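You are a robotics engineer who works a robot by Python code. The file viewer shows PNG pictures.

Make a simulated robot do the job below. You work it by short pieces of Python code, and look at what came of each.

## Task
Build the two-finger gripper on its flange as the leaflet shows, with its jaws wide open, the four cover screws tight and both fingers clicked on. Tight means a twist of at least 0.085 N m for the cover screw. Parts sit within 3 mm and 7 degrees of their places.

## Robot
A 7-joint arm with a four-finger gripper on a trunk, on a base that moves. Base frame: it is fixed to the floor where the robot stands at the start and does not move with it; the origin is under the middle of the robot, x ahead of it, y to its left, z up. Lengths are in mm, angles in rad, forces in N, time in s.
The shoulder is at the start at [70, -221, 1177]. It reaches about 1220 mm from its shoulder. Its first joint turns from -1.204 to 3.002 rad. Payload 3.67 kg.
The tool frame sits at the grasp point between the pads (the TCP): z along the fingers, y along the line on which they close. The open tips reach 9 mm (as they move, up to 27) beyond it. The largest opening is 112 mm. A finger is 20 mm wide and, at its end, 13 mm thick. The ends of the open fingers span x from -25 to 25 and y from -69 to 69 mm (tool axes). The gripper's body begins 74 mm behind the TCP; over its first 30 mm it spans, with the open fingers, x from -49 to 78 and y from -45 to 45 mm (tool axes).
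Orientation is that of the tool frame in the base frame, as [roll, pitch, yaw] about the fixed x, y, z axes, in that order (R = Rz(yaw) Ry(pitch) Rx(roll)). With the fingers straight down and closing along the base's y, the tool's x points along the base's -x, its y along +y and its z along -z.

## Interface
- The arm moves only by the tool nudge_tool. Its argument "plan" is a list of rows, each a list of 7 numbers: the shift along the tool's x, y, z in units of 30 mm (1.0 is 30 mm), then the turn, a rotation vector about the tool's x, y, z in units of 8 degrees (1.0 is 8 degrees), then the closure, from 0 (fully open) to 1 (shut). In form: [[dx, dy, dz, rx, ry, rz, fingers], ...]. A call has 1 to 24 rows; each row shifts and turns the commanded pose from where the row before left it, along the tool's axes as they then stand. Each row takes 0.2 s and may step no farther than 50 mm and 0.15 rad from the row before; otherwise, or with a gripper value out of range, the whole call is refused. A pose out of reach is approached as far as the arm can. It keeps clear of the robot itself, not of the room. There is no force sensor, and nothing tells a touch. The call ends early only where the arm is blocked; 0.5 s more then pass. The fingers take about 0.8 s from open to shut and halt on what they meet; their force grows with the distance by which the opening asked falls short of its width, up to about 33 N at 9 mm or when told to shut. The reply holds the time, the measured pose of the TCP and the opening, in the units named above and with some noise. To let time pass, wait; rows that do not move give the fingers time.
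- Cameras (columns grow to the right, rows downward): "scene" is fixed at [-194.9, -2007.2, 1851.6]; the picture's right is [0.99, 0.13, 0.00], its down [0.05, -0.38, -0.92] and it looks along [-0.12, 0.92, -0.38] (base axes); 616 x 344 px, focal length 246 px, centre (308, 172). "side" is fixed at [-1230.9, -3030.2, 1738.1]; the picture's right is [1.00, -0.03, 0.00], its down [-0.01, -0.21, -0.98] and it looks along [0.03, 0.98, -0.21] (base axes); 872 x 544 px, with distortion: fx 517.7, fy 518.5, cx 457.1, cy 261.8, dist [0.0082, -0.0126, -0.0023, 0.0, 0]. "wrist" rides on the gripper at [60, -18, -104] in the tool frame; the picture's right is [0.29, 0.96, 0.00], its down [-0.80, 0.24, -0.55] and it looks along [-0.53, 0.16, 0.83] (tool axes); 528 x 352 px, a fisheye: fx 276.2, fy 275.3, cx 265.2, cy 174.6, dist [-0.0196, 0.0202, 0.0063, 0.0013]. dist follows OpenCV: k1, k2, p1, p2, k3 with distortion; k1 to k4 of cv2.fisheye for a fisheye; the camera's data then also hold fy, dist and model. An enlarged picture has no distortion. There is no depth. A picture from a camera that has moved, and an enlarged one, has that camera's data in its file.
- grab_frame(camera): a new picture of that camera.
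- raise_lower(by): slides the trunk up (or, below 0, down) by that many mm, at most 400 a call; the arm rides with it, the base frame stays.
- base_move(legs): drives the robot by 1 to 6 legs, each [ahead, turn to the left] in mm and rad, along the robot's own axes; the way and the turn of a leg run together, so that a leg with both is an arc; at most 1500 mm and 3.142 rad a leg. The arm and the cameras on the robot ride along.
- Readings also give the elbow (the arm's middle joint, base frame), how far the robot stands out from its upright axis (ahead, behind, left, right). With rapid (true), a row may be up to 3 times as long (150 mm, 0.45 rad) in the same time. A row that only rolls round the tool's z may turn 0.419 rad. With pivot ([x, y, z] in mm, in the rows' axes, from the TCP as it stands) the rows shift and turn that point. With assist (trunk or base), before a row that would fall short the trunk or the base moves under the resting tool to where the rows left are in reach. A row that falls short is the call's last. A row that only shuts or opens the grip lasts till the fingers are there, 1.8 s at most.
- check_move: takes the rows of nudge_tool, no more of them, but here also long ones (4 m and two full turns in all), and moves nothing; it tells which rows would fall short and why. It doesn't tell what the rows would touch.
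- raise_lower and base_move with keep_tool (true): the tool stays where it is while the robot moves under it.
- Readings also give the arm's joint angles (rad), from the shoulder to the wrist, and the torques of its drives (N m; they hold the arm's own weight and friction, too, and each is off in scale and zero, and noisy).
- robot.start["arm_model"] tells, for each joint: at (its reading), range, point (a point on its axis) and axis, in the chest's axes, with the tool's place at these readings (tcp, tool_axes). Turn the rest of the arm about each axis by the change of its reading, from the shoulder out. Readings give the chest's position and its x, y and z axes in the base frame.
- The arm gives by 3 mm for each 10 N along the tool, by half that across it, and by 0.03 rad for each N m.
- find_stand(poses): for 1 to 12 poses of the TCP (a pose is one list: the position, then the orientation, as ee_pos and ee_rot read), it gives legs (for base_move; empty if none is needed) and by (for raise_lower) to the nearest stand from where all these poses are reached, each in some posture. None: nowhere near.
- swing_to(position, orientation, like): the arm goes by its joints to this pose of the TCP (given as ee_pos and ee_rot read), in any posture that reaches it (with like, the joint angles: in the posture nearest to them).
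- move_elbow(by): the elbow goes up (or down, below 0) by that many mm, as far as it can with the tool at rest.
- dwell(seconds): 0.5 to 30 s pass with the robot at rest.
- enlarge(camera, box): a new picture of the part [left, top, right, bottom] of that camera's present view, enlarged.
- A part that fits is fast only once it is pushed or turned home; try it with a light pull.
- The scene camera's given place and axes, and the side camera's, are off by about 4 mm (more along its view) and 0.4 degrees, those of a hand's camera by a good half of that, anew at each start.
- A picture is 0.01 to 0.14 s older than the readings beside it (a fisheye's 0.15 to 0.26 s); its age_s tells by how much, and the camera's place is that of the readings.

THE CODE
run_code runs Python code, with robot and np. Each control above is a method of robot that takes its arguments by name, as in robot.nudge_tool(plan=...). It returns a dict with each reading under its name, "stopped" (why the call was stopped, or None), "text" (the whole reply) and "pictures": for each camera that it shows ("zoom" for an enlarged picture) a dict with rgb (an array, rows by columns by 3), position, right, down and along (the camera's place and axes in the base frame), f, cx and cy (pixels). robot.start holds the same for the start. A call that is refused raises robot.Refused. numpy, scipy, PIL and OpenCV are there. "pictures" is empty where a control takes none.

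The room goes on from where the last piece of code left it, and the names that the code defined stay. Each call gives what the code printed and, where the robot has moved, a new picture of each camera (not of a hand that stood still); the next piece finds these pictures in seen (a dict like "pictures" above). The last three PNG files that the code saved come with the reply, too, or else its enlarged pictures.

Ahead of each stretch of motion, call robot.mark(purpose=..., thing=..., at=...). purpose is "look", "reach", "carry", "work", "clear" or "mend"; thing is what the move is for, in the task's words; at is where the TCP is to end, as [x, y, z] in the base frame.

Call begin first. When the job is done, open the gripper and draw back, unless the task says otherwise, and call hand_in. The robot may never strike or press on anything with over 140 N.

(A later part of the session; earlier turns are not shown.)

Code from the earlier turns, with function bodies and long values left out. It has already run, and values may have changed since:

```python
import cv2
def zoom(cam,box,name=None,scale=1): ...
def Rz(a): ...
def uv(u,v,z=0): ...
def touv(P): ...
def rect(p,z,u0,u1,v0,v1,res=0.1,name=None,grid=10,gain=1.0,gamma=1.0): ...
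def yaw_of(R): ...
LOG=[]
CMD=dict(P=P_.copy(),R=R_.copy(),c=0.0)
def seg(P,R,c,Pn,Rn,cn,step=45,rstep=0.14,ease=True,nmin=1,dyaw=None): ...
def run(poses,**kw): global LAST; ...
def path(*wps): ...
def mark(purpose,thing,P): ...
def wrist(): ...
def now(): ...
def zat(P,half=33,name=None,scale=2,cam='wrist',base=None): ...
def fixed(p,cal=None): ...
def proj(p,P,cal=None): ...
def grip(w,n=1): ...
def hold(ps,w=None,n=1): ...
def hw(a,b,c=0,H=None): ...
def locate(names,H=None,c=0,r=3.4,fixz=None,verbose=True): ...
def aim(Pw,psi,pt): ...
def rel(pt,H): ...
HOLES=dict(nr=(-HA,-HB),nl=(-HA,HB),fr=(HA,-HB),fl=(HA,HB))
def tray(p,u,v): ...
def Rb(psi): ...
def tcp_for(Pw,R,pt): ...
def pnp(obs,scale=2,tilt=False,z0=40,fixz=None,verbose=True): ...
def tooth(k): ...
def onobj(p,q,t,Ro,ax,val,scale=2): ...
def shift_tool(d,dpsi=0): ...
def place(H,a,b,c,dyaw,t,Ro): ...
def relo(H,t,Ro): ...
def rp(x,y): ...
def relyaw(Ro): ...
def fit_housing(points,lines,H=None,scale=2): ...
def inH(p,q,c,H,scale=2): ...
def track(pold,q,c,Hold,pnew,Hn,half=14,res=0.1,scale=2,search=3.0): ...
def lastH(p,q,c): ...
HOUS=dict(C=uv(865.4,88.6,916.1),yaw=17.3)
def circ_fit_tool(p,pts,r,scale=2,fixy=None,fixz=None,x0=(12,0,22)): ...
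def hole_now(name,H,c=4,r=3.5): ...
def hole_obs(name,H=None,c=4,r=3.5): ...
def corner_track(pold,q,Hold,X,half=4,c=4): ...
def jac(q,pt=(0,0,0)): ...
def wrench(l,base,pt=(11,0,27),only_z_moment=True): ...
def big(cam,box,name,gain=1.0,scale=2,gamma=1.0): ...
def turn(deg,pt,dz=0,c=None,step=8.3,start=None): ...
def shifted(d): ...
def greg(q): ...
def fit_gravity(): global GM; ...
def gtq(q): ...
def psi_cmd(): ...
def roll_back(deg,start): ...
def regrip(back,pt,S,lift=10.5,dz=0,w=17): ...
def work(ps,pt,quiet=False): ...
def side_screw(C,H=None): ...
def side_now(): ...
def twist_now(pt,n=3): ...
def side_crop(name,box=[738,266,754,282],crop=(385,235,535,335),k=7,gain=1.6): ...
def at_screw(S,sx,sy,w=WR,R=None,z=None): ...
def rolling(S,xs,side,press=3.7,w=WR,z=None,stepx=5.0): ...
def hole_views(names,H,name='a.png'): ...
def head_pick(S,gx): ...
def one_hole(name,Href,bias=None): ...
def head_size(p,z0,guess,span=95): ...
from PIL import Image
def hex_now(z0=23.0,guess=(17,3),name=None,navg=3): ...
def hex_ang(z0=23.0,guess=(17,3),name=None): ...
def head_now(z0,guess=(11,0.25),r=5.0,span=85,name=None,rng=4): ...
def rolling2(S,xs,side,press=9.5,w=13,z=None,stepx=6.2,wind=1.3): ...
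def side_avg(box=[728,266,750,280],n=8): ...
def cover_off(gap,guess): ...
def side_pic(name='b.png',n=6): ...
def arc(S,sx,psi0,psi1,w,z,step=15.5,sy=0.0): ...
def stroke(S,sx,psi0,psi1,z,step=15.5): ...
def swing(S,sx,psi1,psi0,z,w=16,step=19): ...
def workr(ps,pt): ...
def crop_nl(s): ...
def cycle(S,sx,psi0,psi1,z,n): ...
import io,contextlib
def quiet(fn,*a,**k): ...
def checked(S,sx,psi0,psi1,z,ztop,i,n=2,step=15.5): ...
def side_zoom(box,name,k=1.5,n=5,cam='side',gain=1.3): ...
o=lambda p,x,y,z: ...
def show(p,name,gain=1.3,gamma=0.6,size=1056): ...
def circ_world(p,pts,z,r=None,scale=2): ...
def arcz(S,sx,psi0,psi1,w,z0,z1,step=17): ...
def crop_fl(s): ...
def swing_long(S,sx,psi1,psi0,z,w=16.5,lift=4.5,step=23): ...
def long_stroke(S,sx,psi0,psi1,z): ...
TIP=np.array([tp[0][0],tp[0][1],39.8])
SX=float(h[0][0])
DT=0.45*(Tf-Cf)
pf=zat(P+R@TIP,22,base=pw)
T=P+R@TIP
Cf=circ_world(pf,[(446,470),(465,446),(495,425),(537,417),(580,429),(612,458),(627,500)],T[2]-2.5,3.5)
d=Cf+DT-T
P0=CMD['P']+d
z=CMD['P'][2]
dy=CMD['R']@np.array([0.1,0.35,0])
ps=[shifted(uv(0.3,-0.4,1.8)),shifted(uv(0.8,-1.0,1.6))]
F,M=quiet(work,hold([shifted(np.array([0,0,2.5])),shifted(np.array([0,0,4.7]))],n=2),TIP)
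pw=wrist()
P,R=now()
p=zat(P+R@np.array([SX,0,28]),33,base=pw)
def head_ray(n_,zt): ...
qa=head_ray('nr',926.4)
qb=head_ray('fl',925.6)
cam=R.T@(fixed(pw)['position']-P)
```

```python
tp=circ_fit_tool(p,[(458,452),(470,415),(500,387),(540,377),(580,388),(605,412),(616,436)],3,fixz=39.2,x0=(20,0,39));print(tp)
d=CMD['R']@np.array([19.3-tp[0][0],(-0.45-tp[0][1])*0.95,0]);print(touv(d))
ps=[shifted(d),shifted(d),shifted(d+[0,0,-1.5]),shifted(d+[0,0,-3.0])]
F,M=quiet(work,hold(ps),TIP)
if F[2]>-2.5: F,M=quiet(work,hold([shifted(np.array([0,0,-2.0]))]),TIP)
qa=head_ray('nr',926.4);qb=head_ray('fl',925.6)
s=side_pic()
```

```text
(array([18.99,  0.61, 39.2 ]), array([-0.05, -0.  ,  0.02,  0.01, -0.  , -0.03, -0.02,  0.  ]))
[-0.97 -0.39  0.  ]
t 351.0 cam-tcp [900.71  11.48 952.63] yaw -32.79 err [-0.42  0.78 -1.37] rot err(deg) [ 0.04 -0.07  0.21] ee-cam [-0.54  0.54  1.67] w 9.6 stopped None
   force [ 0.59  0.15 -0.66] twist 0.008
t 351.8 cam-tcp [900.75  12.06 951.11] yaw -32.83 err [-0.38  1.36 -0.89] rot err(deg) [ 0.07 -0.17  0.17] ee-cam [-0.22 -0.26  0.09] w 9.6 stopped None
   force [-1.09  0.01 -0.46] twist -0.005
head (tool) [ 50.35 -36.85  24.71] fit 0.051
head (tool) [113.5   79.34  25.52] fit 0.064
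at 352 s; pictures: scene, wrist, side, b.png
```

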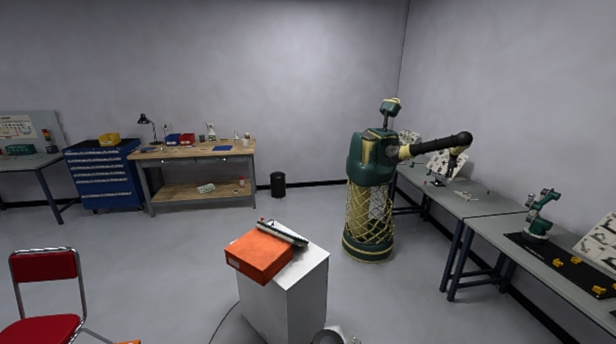

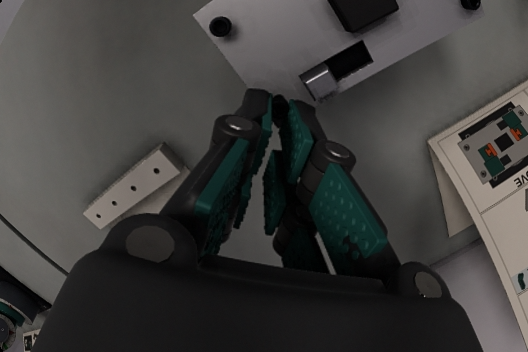

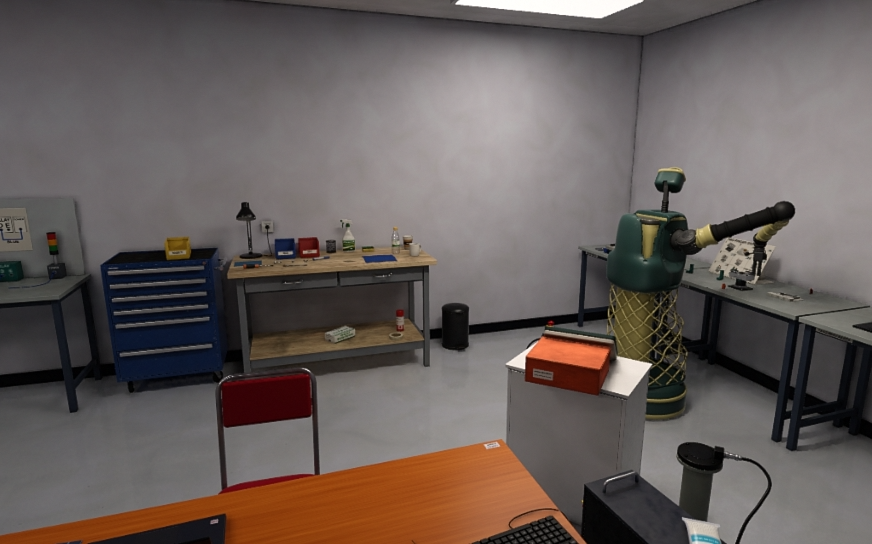

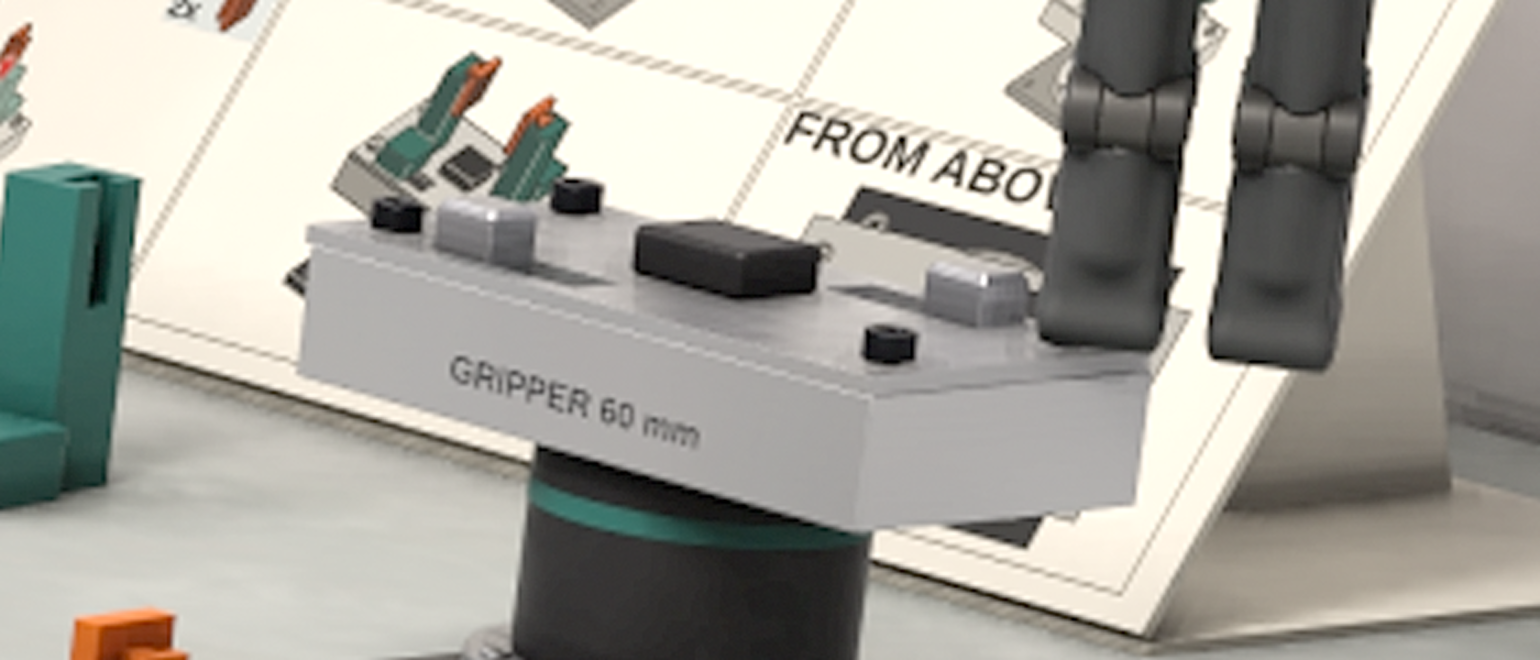

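```python
mark('work','fourth cover screw',CMD['P']+[0,0,-1])
F,M=quiet(work,hold([shifted(np.array([0,0,-1.3])+uv(0.3,0,0))]),TIP)
psi=yaw_of(CMD['R'])-18;print(psi)
S5=CMD['P']+CMD['R']@np.array([SX,0.27,25])
quiet(workr,hold(arcz(S5,SX,psi,-131,0,CMD['P'][2],CMD['P'][2]-0.1,step=12)),(SX,0.27,25))
def crop_fr(s): return cv2.resize(np.clip((s[270:325,605:670]/255)**0.6*255*1.3,0,255).astype(np.uint8),None,fx=10,fy=10,interpolation=cv2.INTER_CUBIC)
s_r0=side_avg()
quiet(workr,hold([at_screw(S5,SX,0,16.5)]+arc(S5,20.5,-131,-45,16.5,951.4,19),n=2),(20.5,0.27,25))
P,R=now();a=hex_ang(z0=P[2]-928.4,guess=(20.5,0.3),name='h0.png')
Image.fromarray(crop_fr(s_r0)).save('b.png')
```

```text
t 352.2 cam-tcp [901.46  11.99 950.43] yaw -32.76 err [ 0.03  1.28 -0.27] rot err(deg) [ 0.12 -0.    0.24] ee-cam [-0.74 -0.56 -0.03] w 9.6 stopped None
   force [-0.37 -0.94 -0.89] twist -0.009
-51.0
t 354.2 cam-tcp [876.17  11.95 949.64] yaw -112.82 err [-1.13  0.47 -0.96] rot err(deg) [-0.05  0.21  0.18] ee-cam [0.62 1.25 0.36] w 9.6 stopped None
   force [4.31 1.67 1.7 ] twist 0.018
t 356.5 cam-tcp [902.33  11.56 951.43] yaw -27.00 err [-1.8   0.77  0.03] rot err(deg) [ 0.14  0.21 -0.  ] ee-cam [0.91 0.84 0.57] w 16.3 stopped None
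   force [ 0.19  0.06 -0.27] twist 0.055
head (tool) [19.76  0.43 23.02] fit 0.047
hex tool 37.4  world(cw) 4.4  strength 0.076
at 357 s; pictures: scene, wrist, side, h0.png, b.png
```

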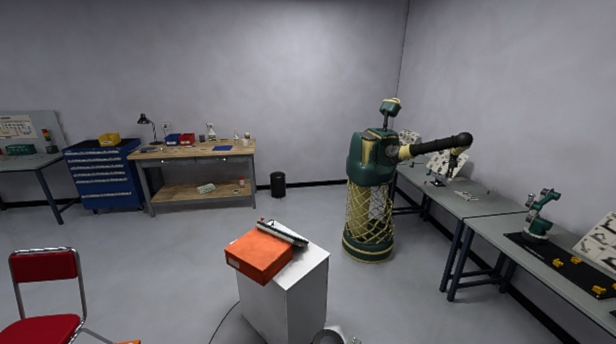

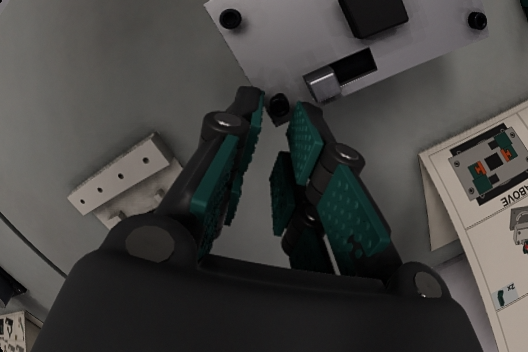

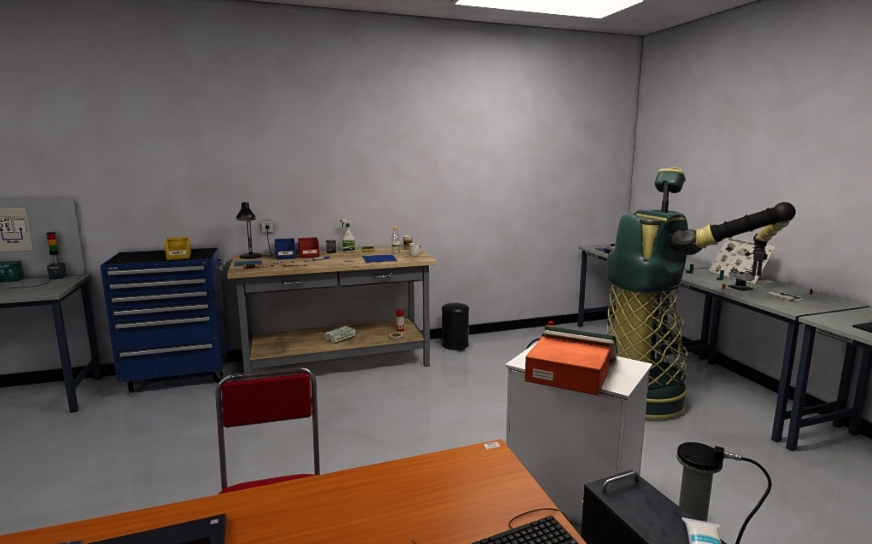

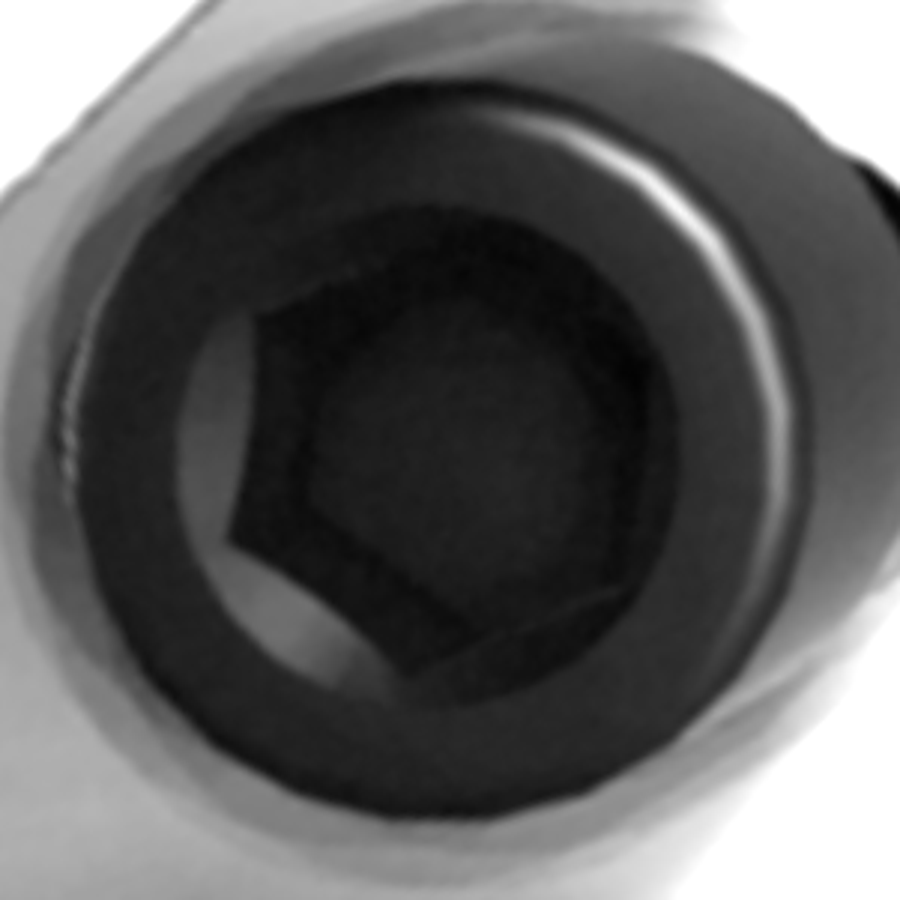

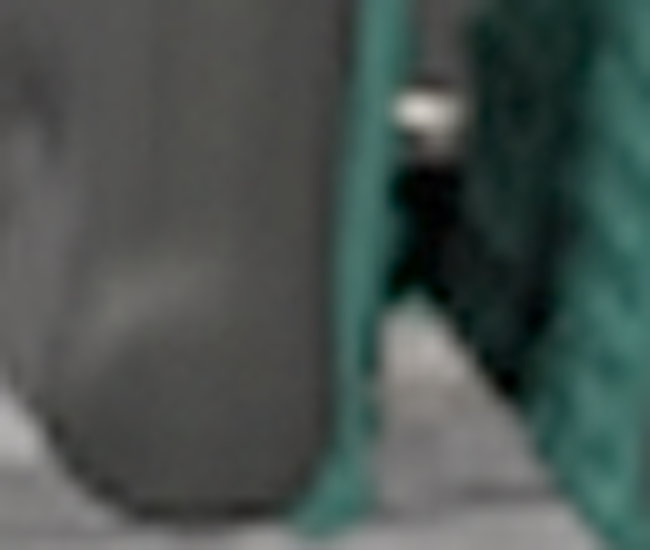

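```python
def strokes(S,sx,psi0,psi1,z,n,ztop,dz):
    S=S.copy();out=[]
    for i in range(n):
        ps=stroke(S,sx,psi0,psi1,z)+swing(S,sx,psi1,psi0,z,w=16.5)
        with contextlib.redirect_stdout(io.StringIO()):
            run(ps,rapid=True);P,R=now();zt=ztop-dz*(i+1)
            im,g=None,None
            a=hex_ang(z0=P[2]-zt,guess=(sx,0.3));q,e=head_now(P[2]-zt,(sx,0.3))
        if e<0.1: S=S+0.5*CMD['R']@np.array([q[0]-sx,q[1]-0.27,0])
        print(i,'z %.1f'%P[2],'head',q[:2],'fit %.2f'%e,'hex %.0f'%a,'t',LOG[-1]['t']);out.append(a)
    return S
S5=S5+CMD['R']@np.array([-0.6,0.2,0])
S5=strokes(S5,20.5,-45,-135,951.3,6,928.9,0.25)
s=side_pic()
```

```text
0 z 950.6 head [20.59  0.54] fit 0.05 hex 39 t 360.8
1 z 950.7 head [21.48  0.09] fit 0.04 hex 7 t 365.3
2 z 949.2 head [21.58  0.89] fit 0.07 hex 41 t 369.7
3 z 950.3 head [20.43  0.54] fit 0.05 hex 7 t 374.2
4 z 950.1 head [20.81 -0.29] fit 0.05 hex 38 t 378.2
5 z 950.1 head [20.43  1.27] fit 0.04 hex 7 t 382.2
at 382 s; pictures: scene, wrist, side, b.png
```

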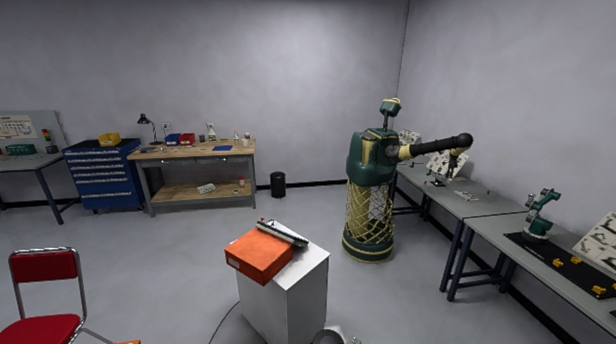

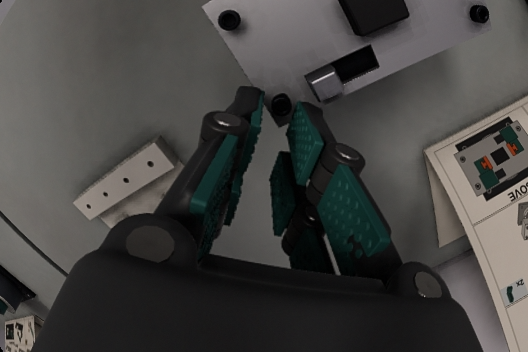

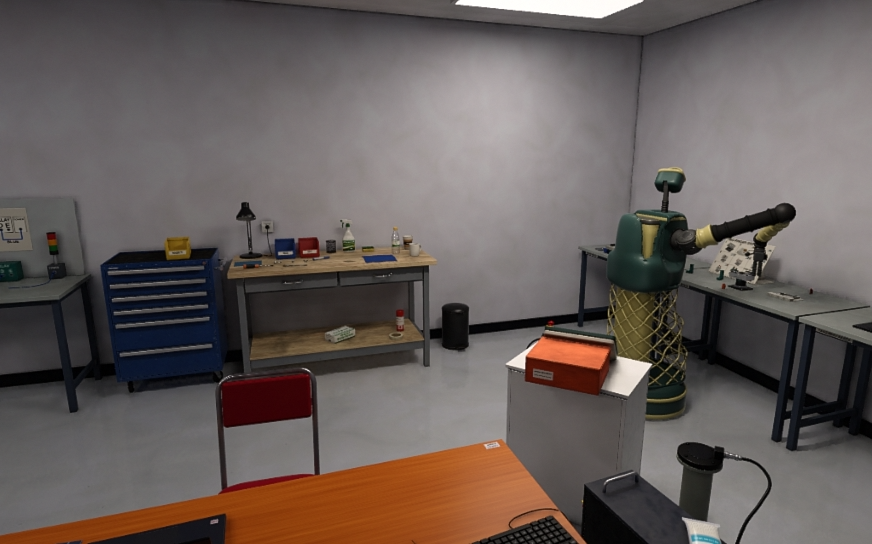

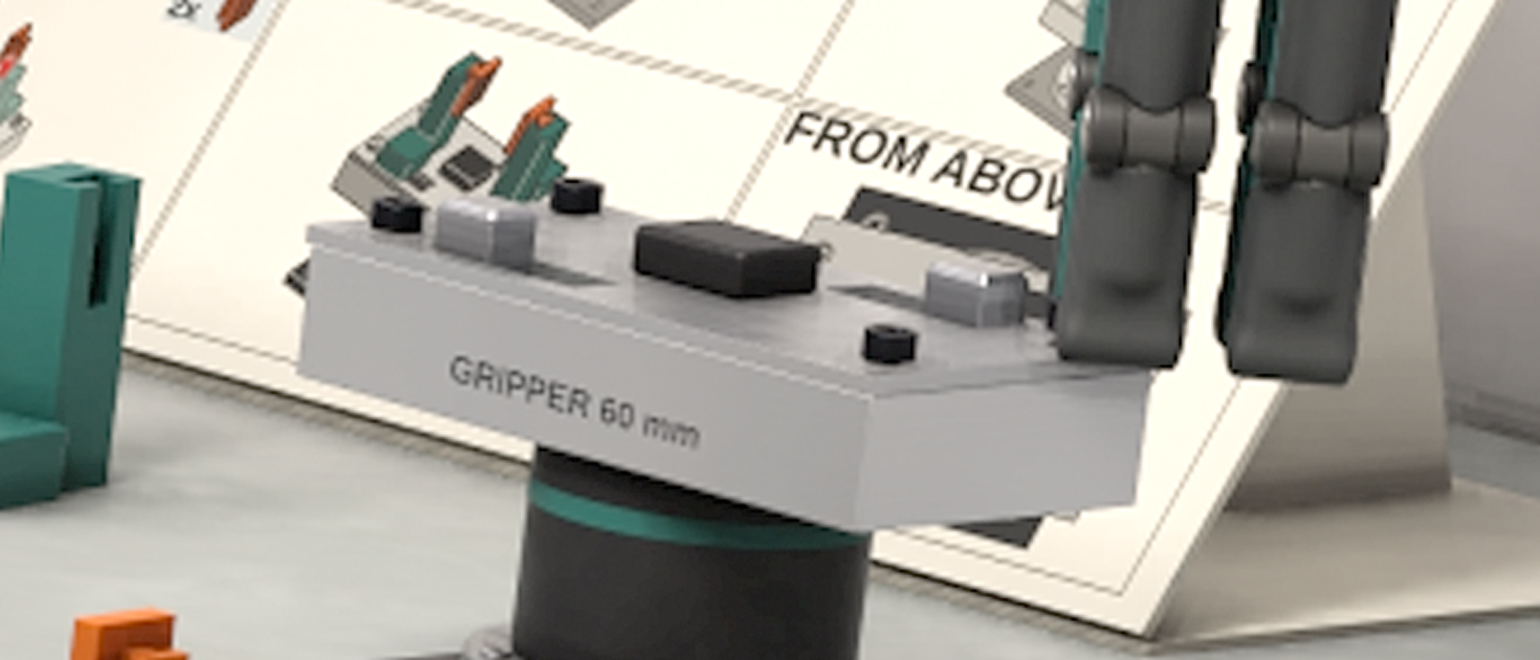

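```python
def strokes_till(S,sx,psi0,psi1,z,n,ztop,dz,a0):
    S=S.copy();want=(psi0-psi1)%60
    for i in range(n):
        ps=stroke(S,sx,psi0,psi1,z)+swing(S,sx,psi1,psi0,z,w=16.5)
        with contextlib.redirect_stdout(io.StringIO()):
            run(ps,rapid=True);P,R=now();zt=max(925.6,ztop-dz*(i+1))
            a=hex_ang(z0=P[2]-zt,guess=(sx,0.3));q,e=head_now(P[2]-zt,(sx,0.3))
        if e<0.1: S=S+0.5*CMD['R']@np.array([q[0]-sx,q[1]-0.27,0])
        da=(a-a0)%60;a0=a
        print(i,'z %.1f'%P[2],'head',q[:2],'fit %.2f'%e,'hex %.0f step %.0f'%(a,da),'t',LOG[-1]['t'])
        if abs((da-want+30)%60-30)>8: break
    return S,a
S5,a=strokes_till(S5,20.5,-45,-135,951.3,9,927.4,0.25,7)
s=side_pic()
```

```text
0 z 950.4 head [20.46  0.83] fit 0.05 hex 40 step 33 t 386.2
1 z 950.4 head [20.89  0.04] fit 0.05 hex 8 step 28 t 390.2
2 z 949.6 head [20.48  0.77] fit 0.06 hex 40 step 32 t 394.2
3 z 950.9 head [21.23  0.32] fit 0.04 hex 9 step 28 t 398.3
4 z 952.1 head [20.85  0.63] fit 0.05 hex 44 step 35 t 402.3
5 z 951.2 head [21.15  0.65] fit 0.04 hex 57 step 13 t 406.5
at 407 s; pictures: scene, wrist, side, b.png
```

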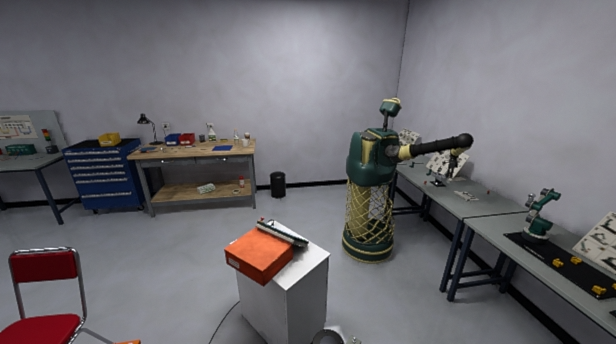

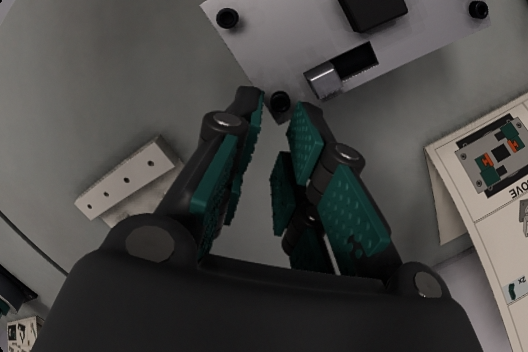

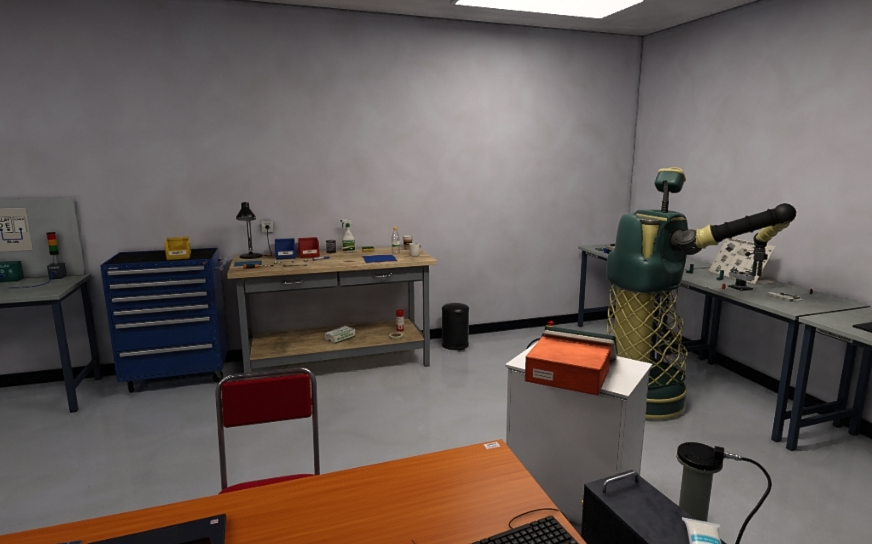

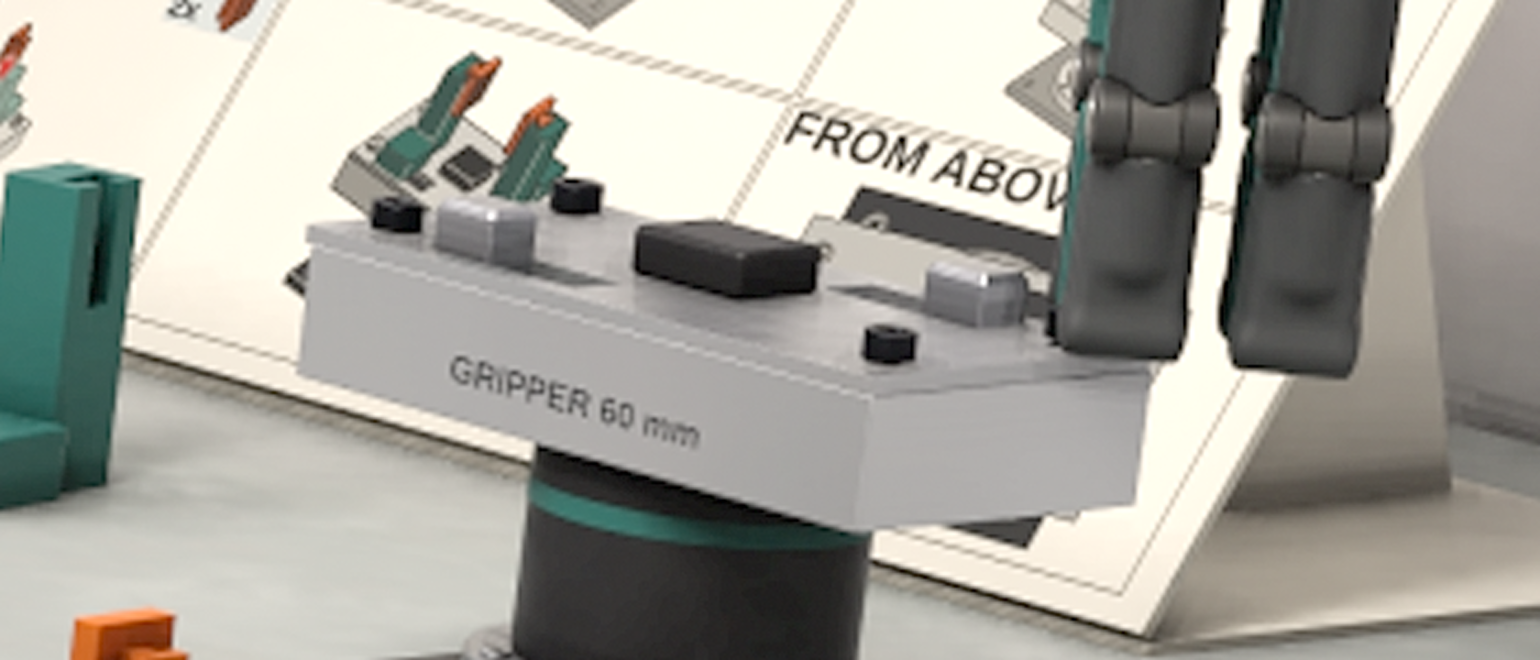

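```python
S1=S5+Rz(17.3)@np.array([-48,0,0]);SX=11.0
mark('reach','first cover screw',at_screw(S1,SX,0,17,R=Rb(30),z=950.3)[0])
tg=at_screw(S1,SX,0,17,R=Rb(30),z=962)
ps=path(dict(P=CMD['P']+[0,0,7],ease=False),dict(P=CMD['P']+uv(-3,-2,14),R=Rb(-39),ease=False),dict(P=tg[0],R=tg[1],c=tg[2],ease=False,rstep=0.145))
quiet(run,hold(ps,n=2))
P,R=now();a=hex_ang(z0=P[2]-926.4,guess=(SX,0.3));q,e=head_now(P[2]-926.4,(SX,0.3))
s=side_pic()
```

```text
t 409.2 cam-tcp [852.1   31.76 961.6 ] yaw 47.91 err [ 0.53 -1.9  -0.4 ] rot err(deg) [ 0.21 -0.31 -0.09] ee-cam [-1.83  0.47 -0.5 ] w 17.0 stopped None
head (tool) [10.96  2.14 35.2 ] fit 0.068
hex tool 51.0  world(cw) 3.1  strength 0.072
head (tool) [10.96  2.15 35.2 ] fit 0.067
at 409 s; pictures: scene, wrist, side, b.png
```

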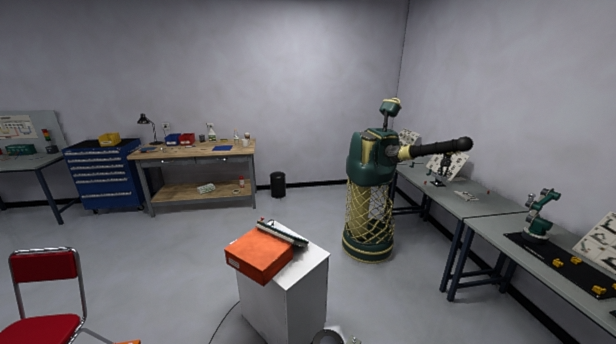

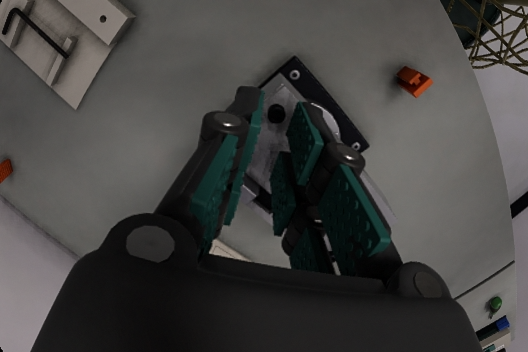

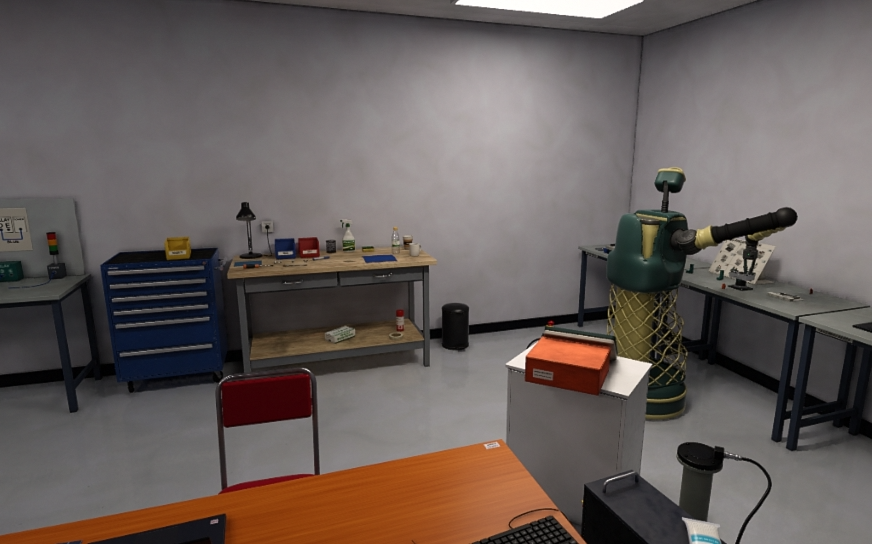

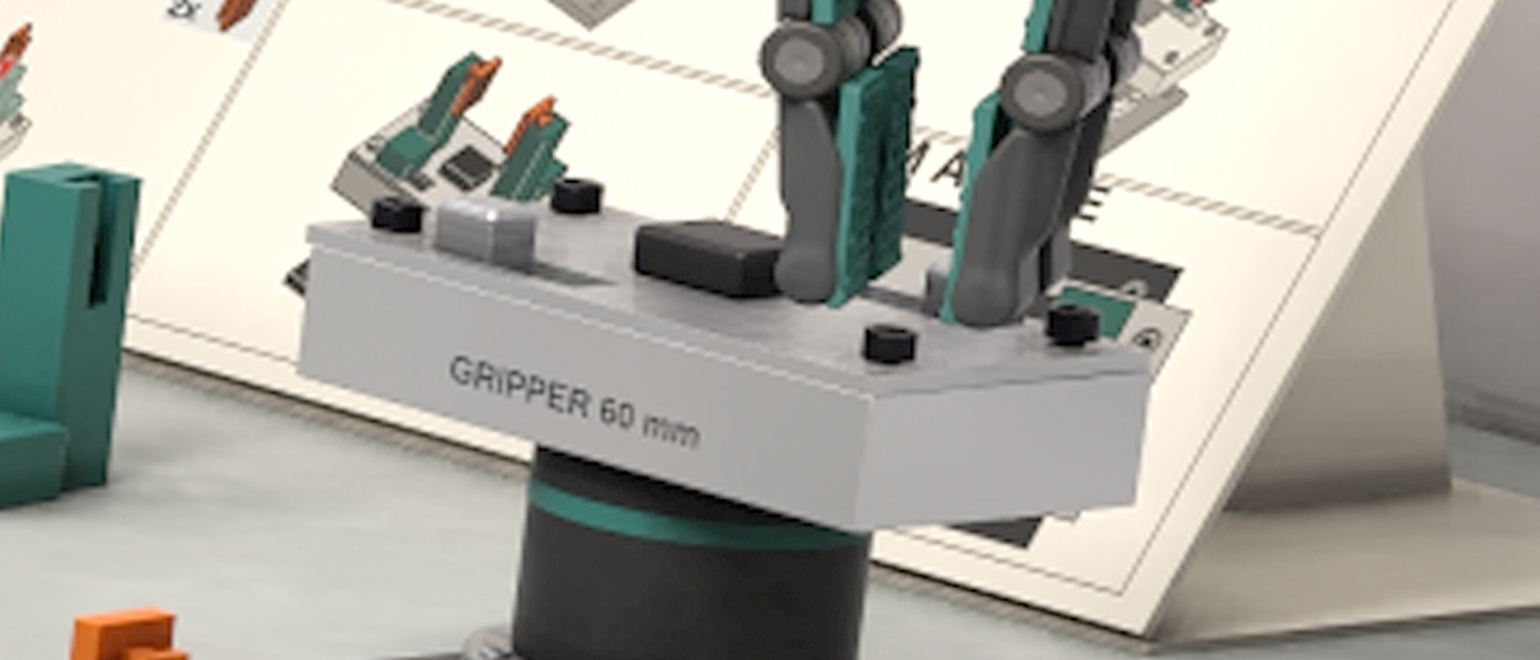

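```python
s=side_avg(n=12)
def crop_at(s,x,y,k=12,hw_=19): return cv2.resize(np.clip((s[y-hw_:y+hw_,x-hw_:x+hw_]/255)**0.6*255*1.3,0,255).astype(np.uint8),None,fx=k,fy=k,interpolation=cv2.INTER_CUBIC)
def four(s,name='b.png'):
    c=[crop_at(s,x,y) for x,y in ((330,247),(412,239),(554,306),(637,298))]
    Image.fromarray(np.vstack([np.hstack(c[:2]),np.hstack(c[2:])])).save(name)
four(s)
zs=zoom('side',[728,266,750,280])
for n_ in ('nl','fl','nr','fr'): print(n_,proj(zs,hw(*HOLES[n_],10,HOUS)),proj(zs,hw(*HOLES[n_],4,HOUS)))
```

```text
nl [315.29 203.31] [313.81 216.03]
fl [396.39 195.68] [394.89 208.35]
nr [537.91 262.2 ] [536.3  275.31]
fr [620.67 254.07] [619.04 267.12]
at 409 s; pictures: b.png
```

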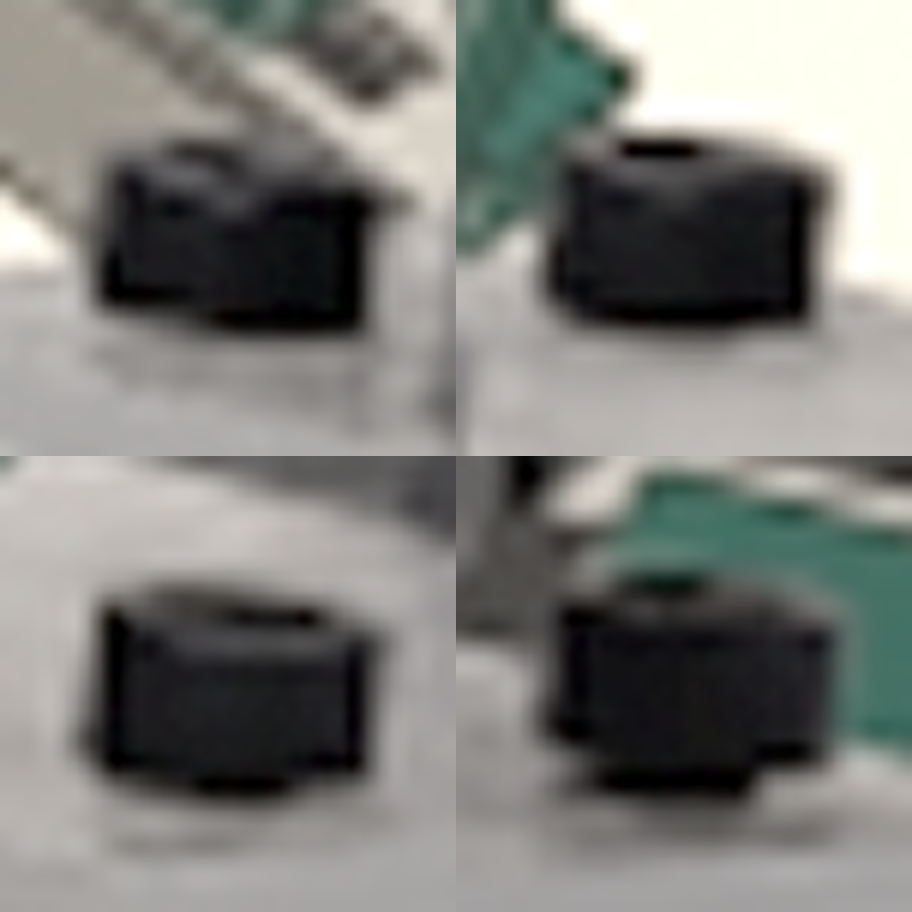

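```python
S1=S1+CMD['R']@np.array([0,1.85,0])
ps=[at_screw(S1,SX,0,17,R=Rb(30),z=z) for z in (957,952.5,950.1)]
quiet(run,hold(ps))
mark('work','first cover screw',at_screw(S1,SX,0,0,R=Rb(-240),z=950.1)[0])
ps=[at_screw(S1,SX,0,0,R=Rb(30),z=950.1)]+hold(arcz(S1,SX,30,-240,0,950.1,950.0,step=15))
quiet(workr,ps,(SX,0.27,25))
mark('clear','first cover screw',CMD['P']+[0,0,14])
quiet(run,hold([at_screw(S1,SX,0,18,z=950.3),at_screw(S1,SX,0,18,z=956),at_screw(S1,SX,0,18,z=966)],n=2))
P,R=now();a=hex_ang(z0=P[2]-925.7,guess=(SX,0.3))
s=side_avg(n=10);four(s)
```

```text
t 410.2 cam-tcp [848.95  33.63 949.98] yaw 47.83 err [-1.69 -1.64 -0.12] rot err(deg) [ 0.25 -0.24 -0.17] ee-cam [ 0.45  0.46 -0.68] w 17.0 stopped None
t 415.1 cam-tcp [835.83  38.5  950.16] yaw 137.66 err [ 0.11 -1.16  0.16] rot err(deg) [ 0.13  0.07 -0.34] ee-cam [-1.76 -0.79 -1.76] w 9.3 stopped None
   force [2.5  0.32 4.39] twist 0.075
t 416.4 cam-tcp [837.05  39.03 964.76] yaw 137.58 err [ 1.33 -0.63 -1.24] rot err(deg) [ 0.18  0.03 -0.42] ee-cam [-1.05 -0.9  -0.56] w 17.7 stopped None
head (tool) [10.68  0.99 39.06] fit 0.067
hex tool 43.8  world(cw) 26.2  strength 0.028
at 416 s; pictures: scene, wrist, side, b.png
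```

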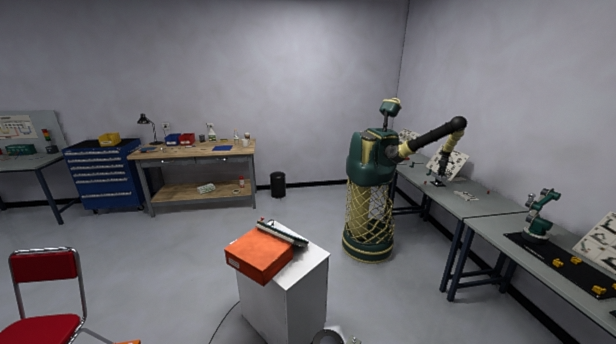

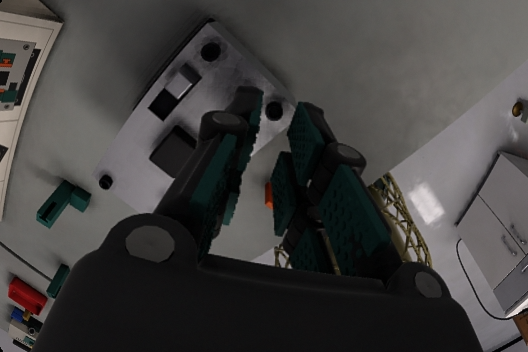

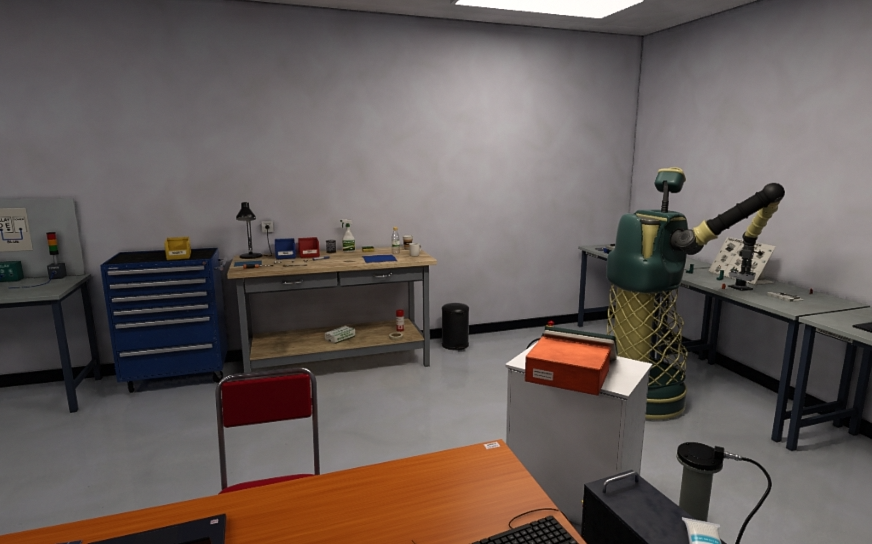

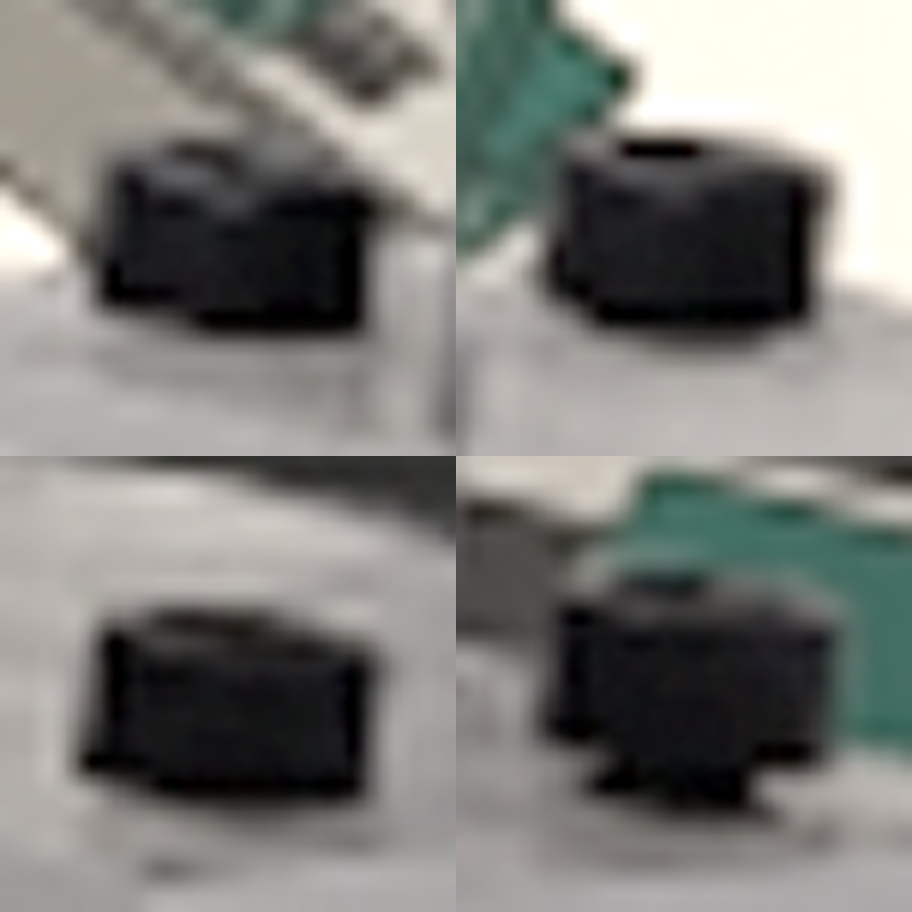

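```python
s=side_pic(n=8)
pw=wrist();P,R=now()
p=zat(hw(0,-50,4,HOUS),62,base=pw)
rect(p,920.1,822,908,8,72,res=0.08,name='n.png',grid=5,gain=1.4,gamma=0.6);
```

```text
at 416 s; pictures: b.png, n.png
```

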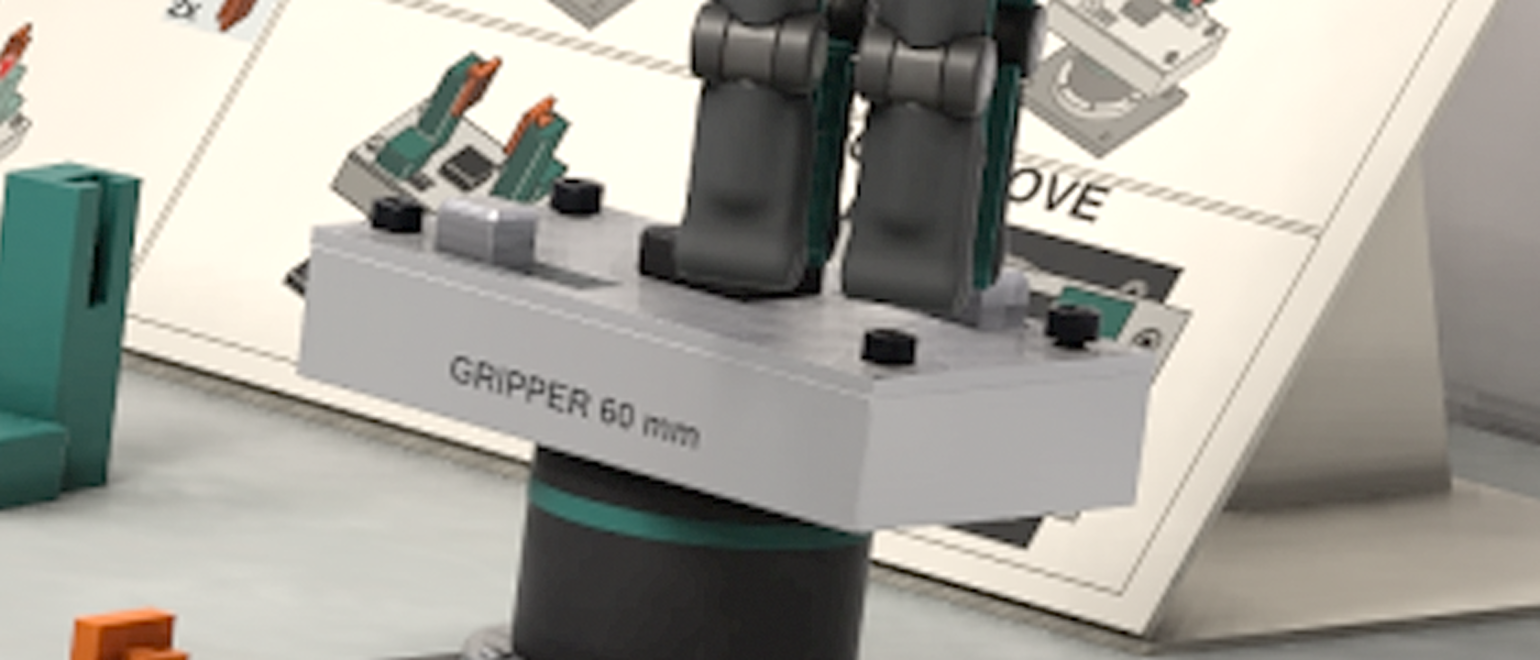

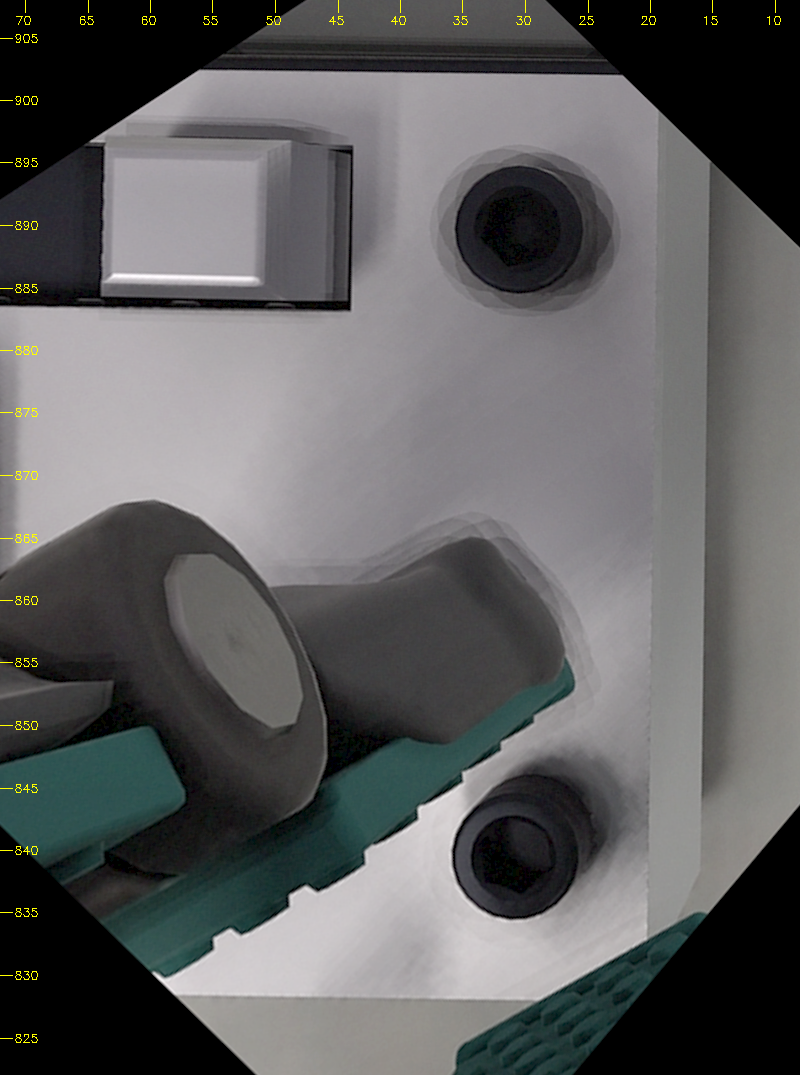

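```python
q=head_ray('fr',926.7);S5=CMD['P']+CMD['R']@np.array([q[0],q[1],25])
mark('reach','fourth cover screw',at_screw(S5,20.5,0,17,R=Rb(-45),z=950)[0])
tg=at_screw(S5,20.5,0,17,R=Rb(-45),z=963)
ps=seg(CMD['P'],CMD['R'],CMD['c'],tg[0],tg[1],tg[2],rstep=0.30,dyaw=195)
quiet(run,hold(ps,n=2),rapid=True)
P,R=now();a=hex_ang(z0=P[2]-926.7,guess=(20.5,0.3));q,e=head_now(P[2]-926.7,(20.5,0.3))
S5=S5+CMD['R']@np.array([q[0]-20.5,q[1]-0.27,0])
ZF=949.7-(P[2]-CMD['P'][2])*0.5+0.2;print(ZF)
quiet(run,hold([at_screw(S5,20.5,0,16.5,R=Rb(-45),z=z) for z in (957,952.5,ZF)]))
Image.new('RGB',(8,8)).save('x.png')
```

```text
head (tool) [ 34.87 -40.44  38.06] fit 0.05
t 419.5 cam-tcp [902.72  13.6  961.82] yaw -27.16 err [ 0.24 -1.4  -1.18] rot err(deg) [-0.05  0.11 -0.16] ee-cam [-0.13  0.05  0.68] w 17.7 stopped None
head (tool) [19.43 -0.15 35.12] fit 0.071
hex tool 30.8  world(cw) 58.0  strength 0.074
head (tool) [19.43 -0.17 35.12] fit 0.07
950.4902419114053
t 420.4 cam-tcp [901.69  12.88 949.78] yaw -27.25 err [-1.24 -1.05 -0.71] rot err(deg) [ 0.02  0.12 -0.25] ee-cam [ 0.47 -0.25  1.52] w 16.2 stopped None
at 420 s; pictures: scene, wrist, side, x.png
```

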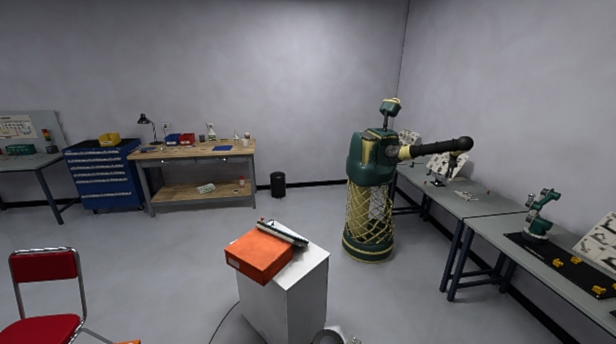

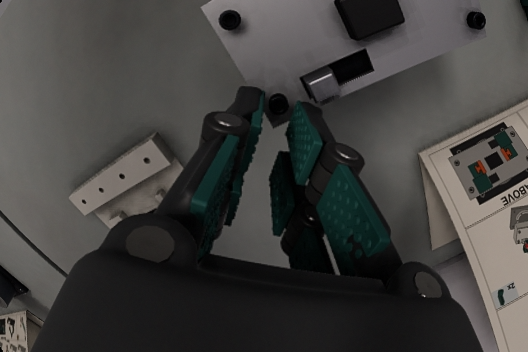

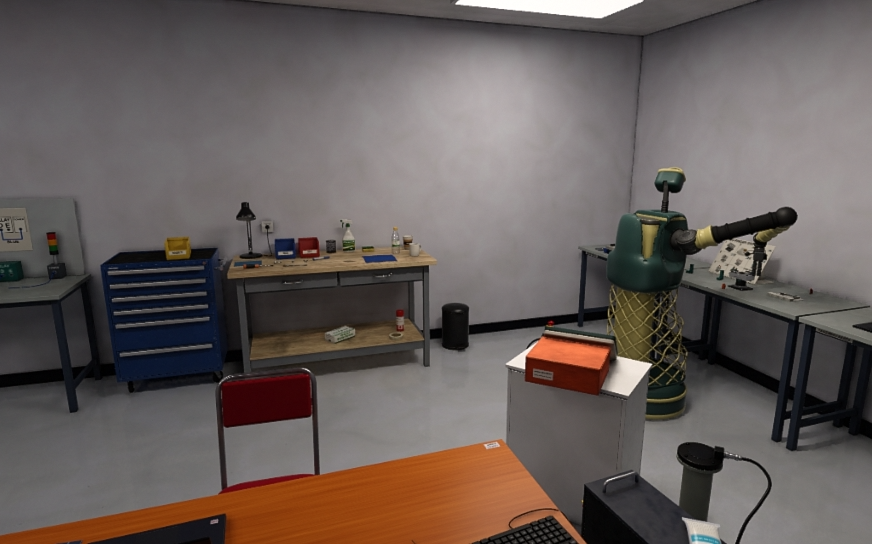

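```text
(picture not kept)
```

```python
mark('work','fourth cover screw',CMD['P'])
def strokes_till(S,sx,psi0,psi1,z,n,ztop,dz,a0,zaim=949.7):
    S=S.copy();want=(psi0-psi1)%60
    for i in range(n):
        ps=stroke(S,sx,psi0,psi1,z)+swing(S,sx,psi1,psi0,z,w=16.5)
        with contextlib.redirect_stdout(io.StringIO()):
            run(ps,rapid=True);P,R=now();zt=max(925.6,ztop-dz*(i+1))
            a=hex_ang(z0=P[2]-zt,guess=(sx,0.3));q,e=head_now(P[2]-zt,(sx,0.3))
        if e<0.1: S=S+0.5*CMD['R']@np.array([q[0]-sx,q[1]-0.27,0])
        zm=(P[2]+LOG[-1]['ee'][2])/2;z+=0.5*(zaim-zm)
        da=(a-a0)%60;a0=a
        print(i,'z %.1f'%zm,'head',q[:2],'fit %.2f'%e,'hex %.0f step %.0f'%(a,da),'t',LOG[-1]['t'])
        if abs((da-want+30)%60-30)>8: break
    return S,a,z
S5,a,ZF=strokes_till(S5,20.5,-45,-135,950.2,6,926.7,0.25,58)
s=side_pic()
```

```text
0 z 949.3 head [20.14  1.06] fit 0.06 hex 28 step 30 t 424.9
1 z 949.5 head [20.4  -0.63] fit 0.05 hex 58 step 30 t 429.2
2 z 950.3 head [21.    0.47] fit 0.06 hex 24 step 26 t 433.2
3 z 950.0 head [20.43  0.38] fit 0.06 hex 56 step 31 t 437.2
4 z 948.0 head [22.25  1.29] fit 0.08 hex 28 step 32 t 441.7
5 z 951.7 head [20.14  0.27] fit 0.05 hex 57 step 29 t 445.5
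at 446 s; pictures: scene, wrist, side, b.png
```

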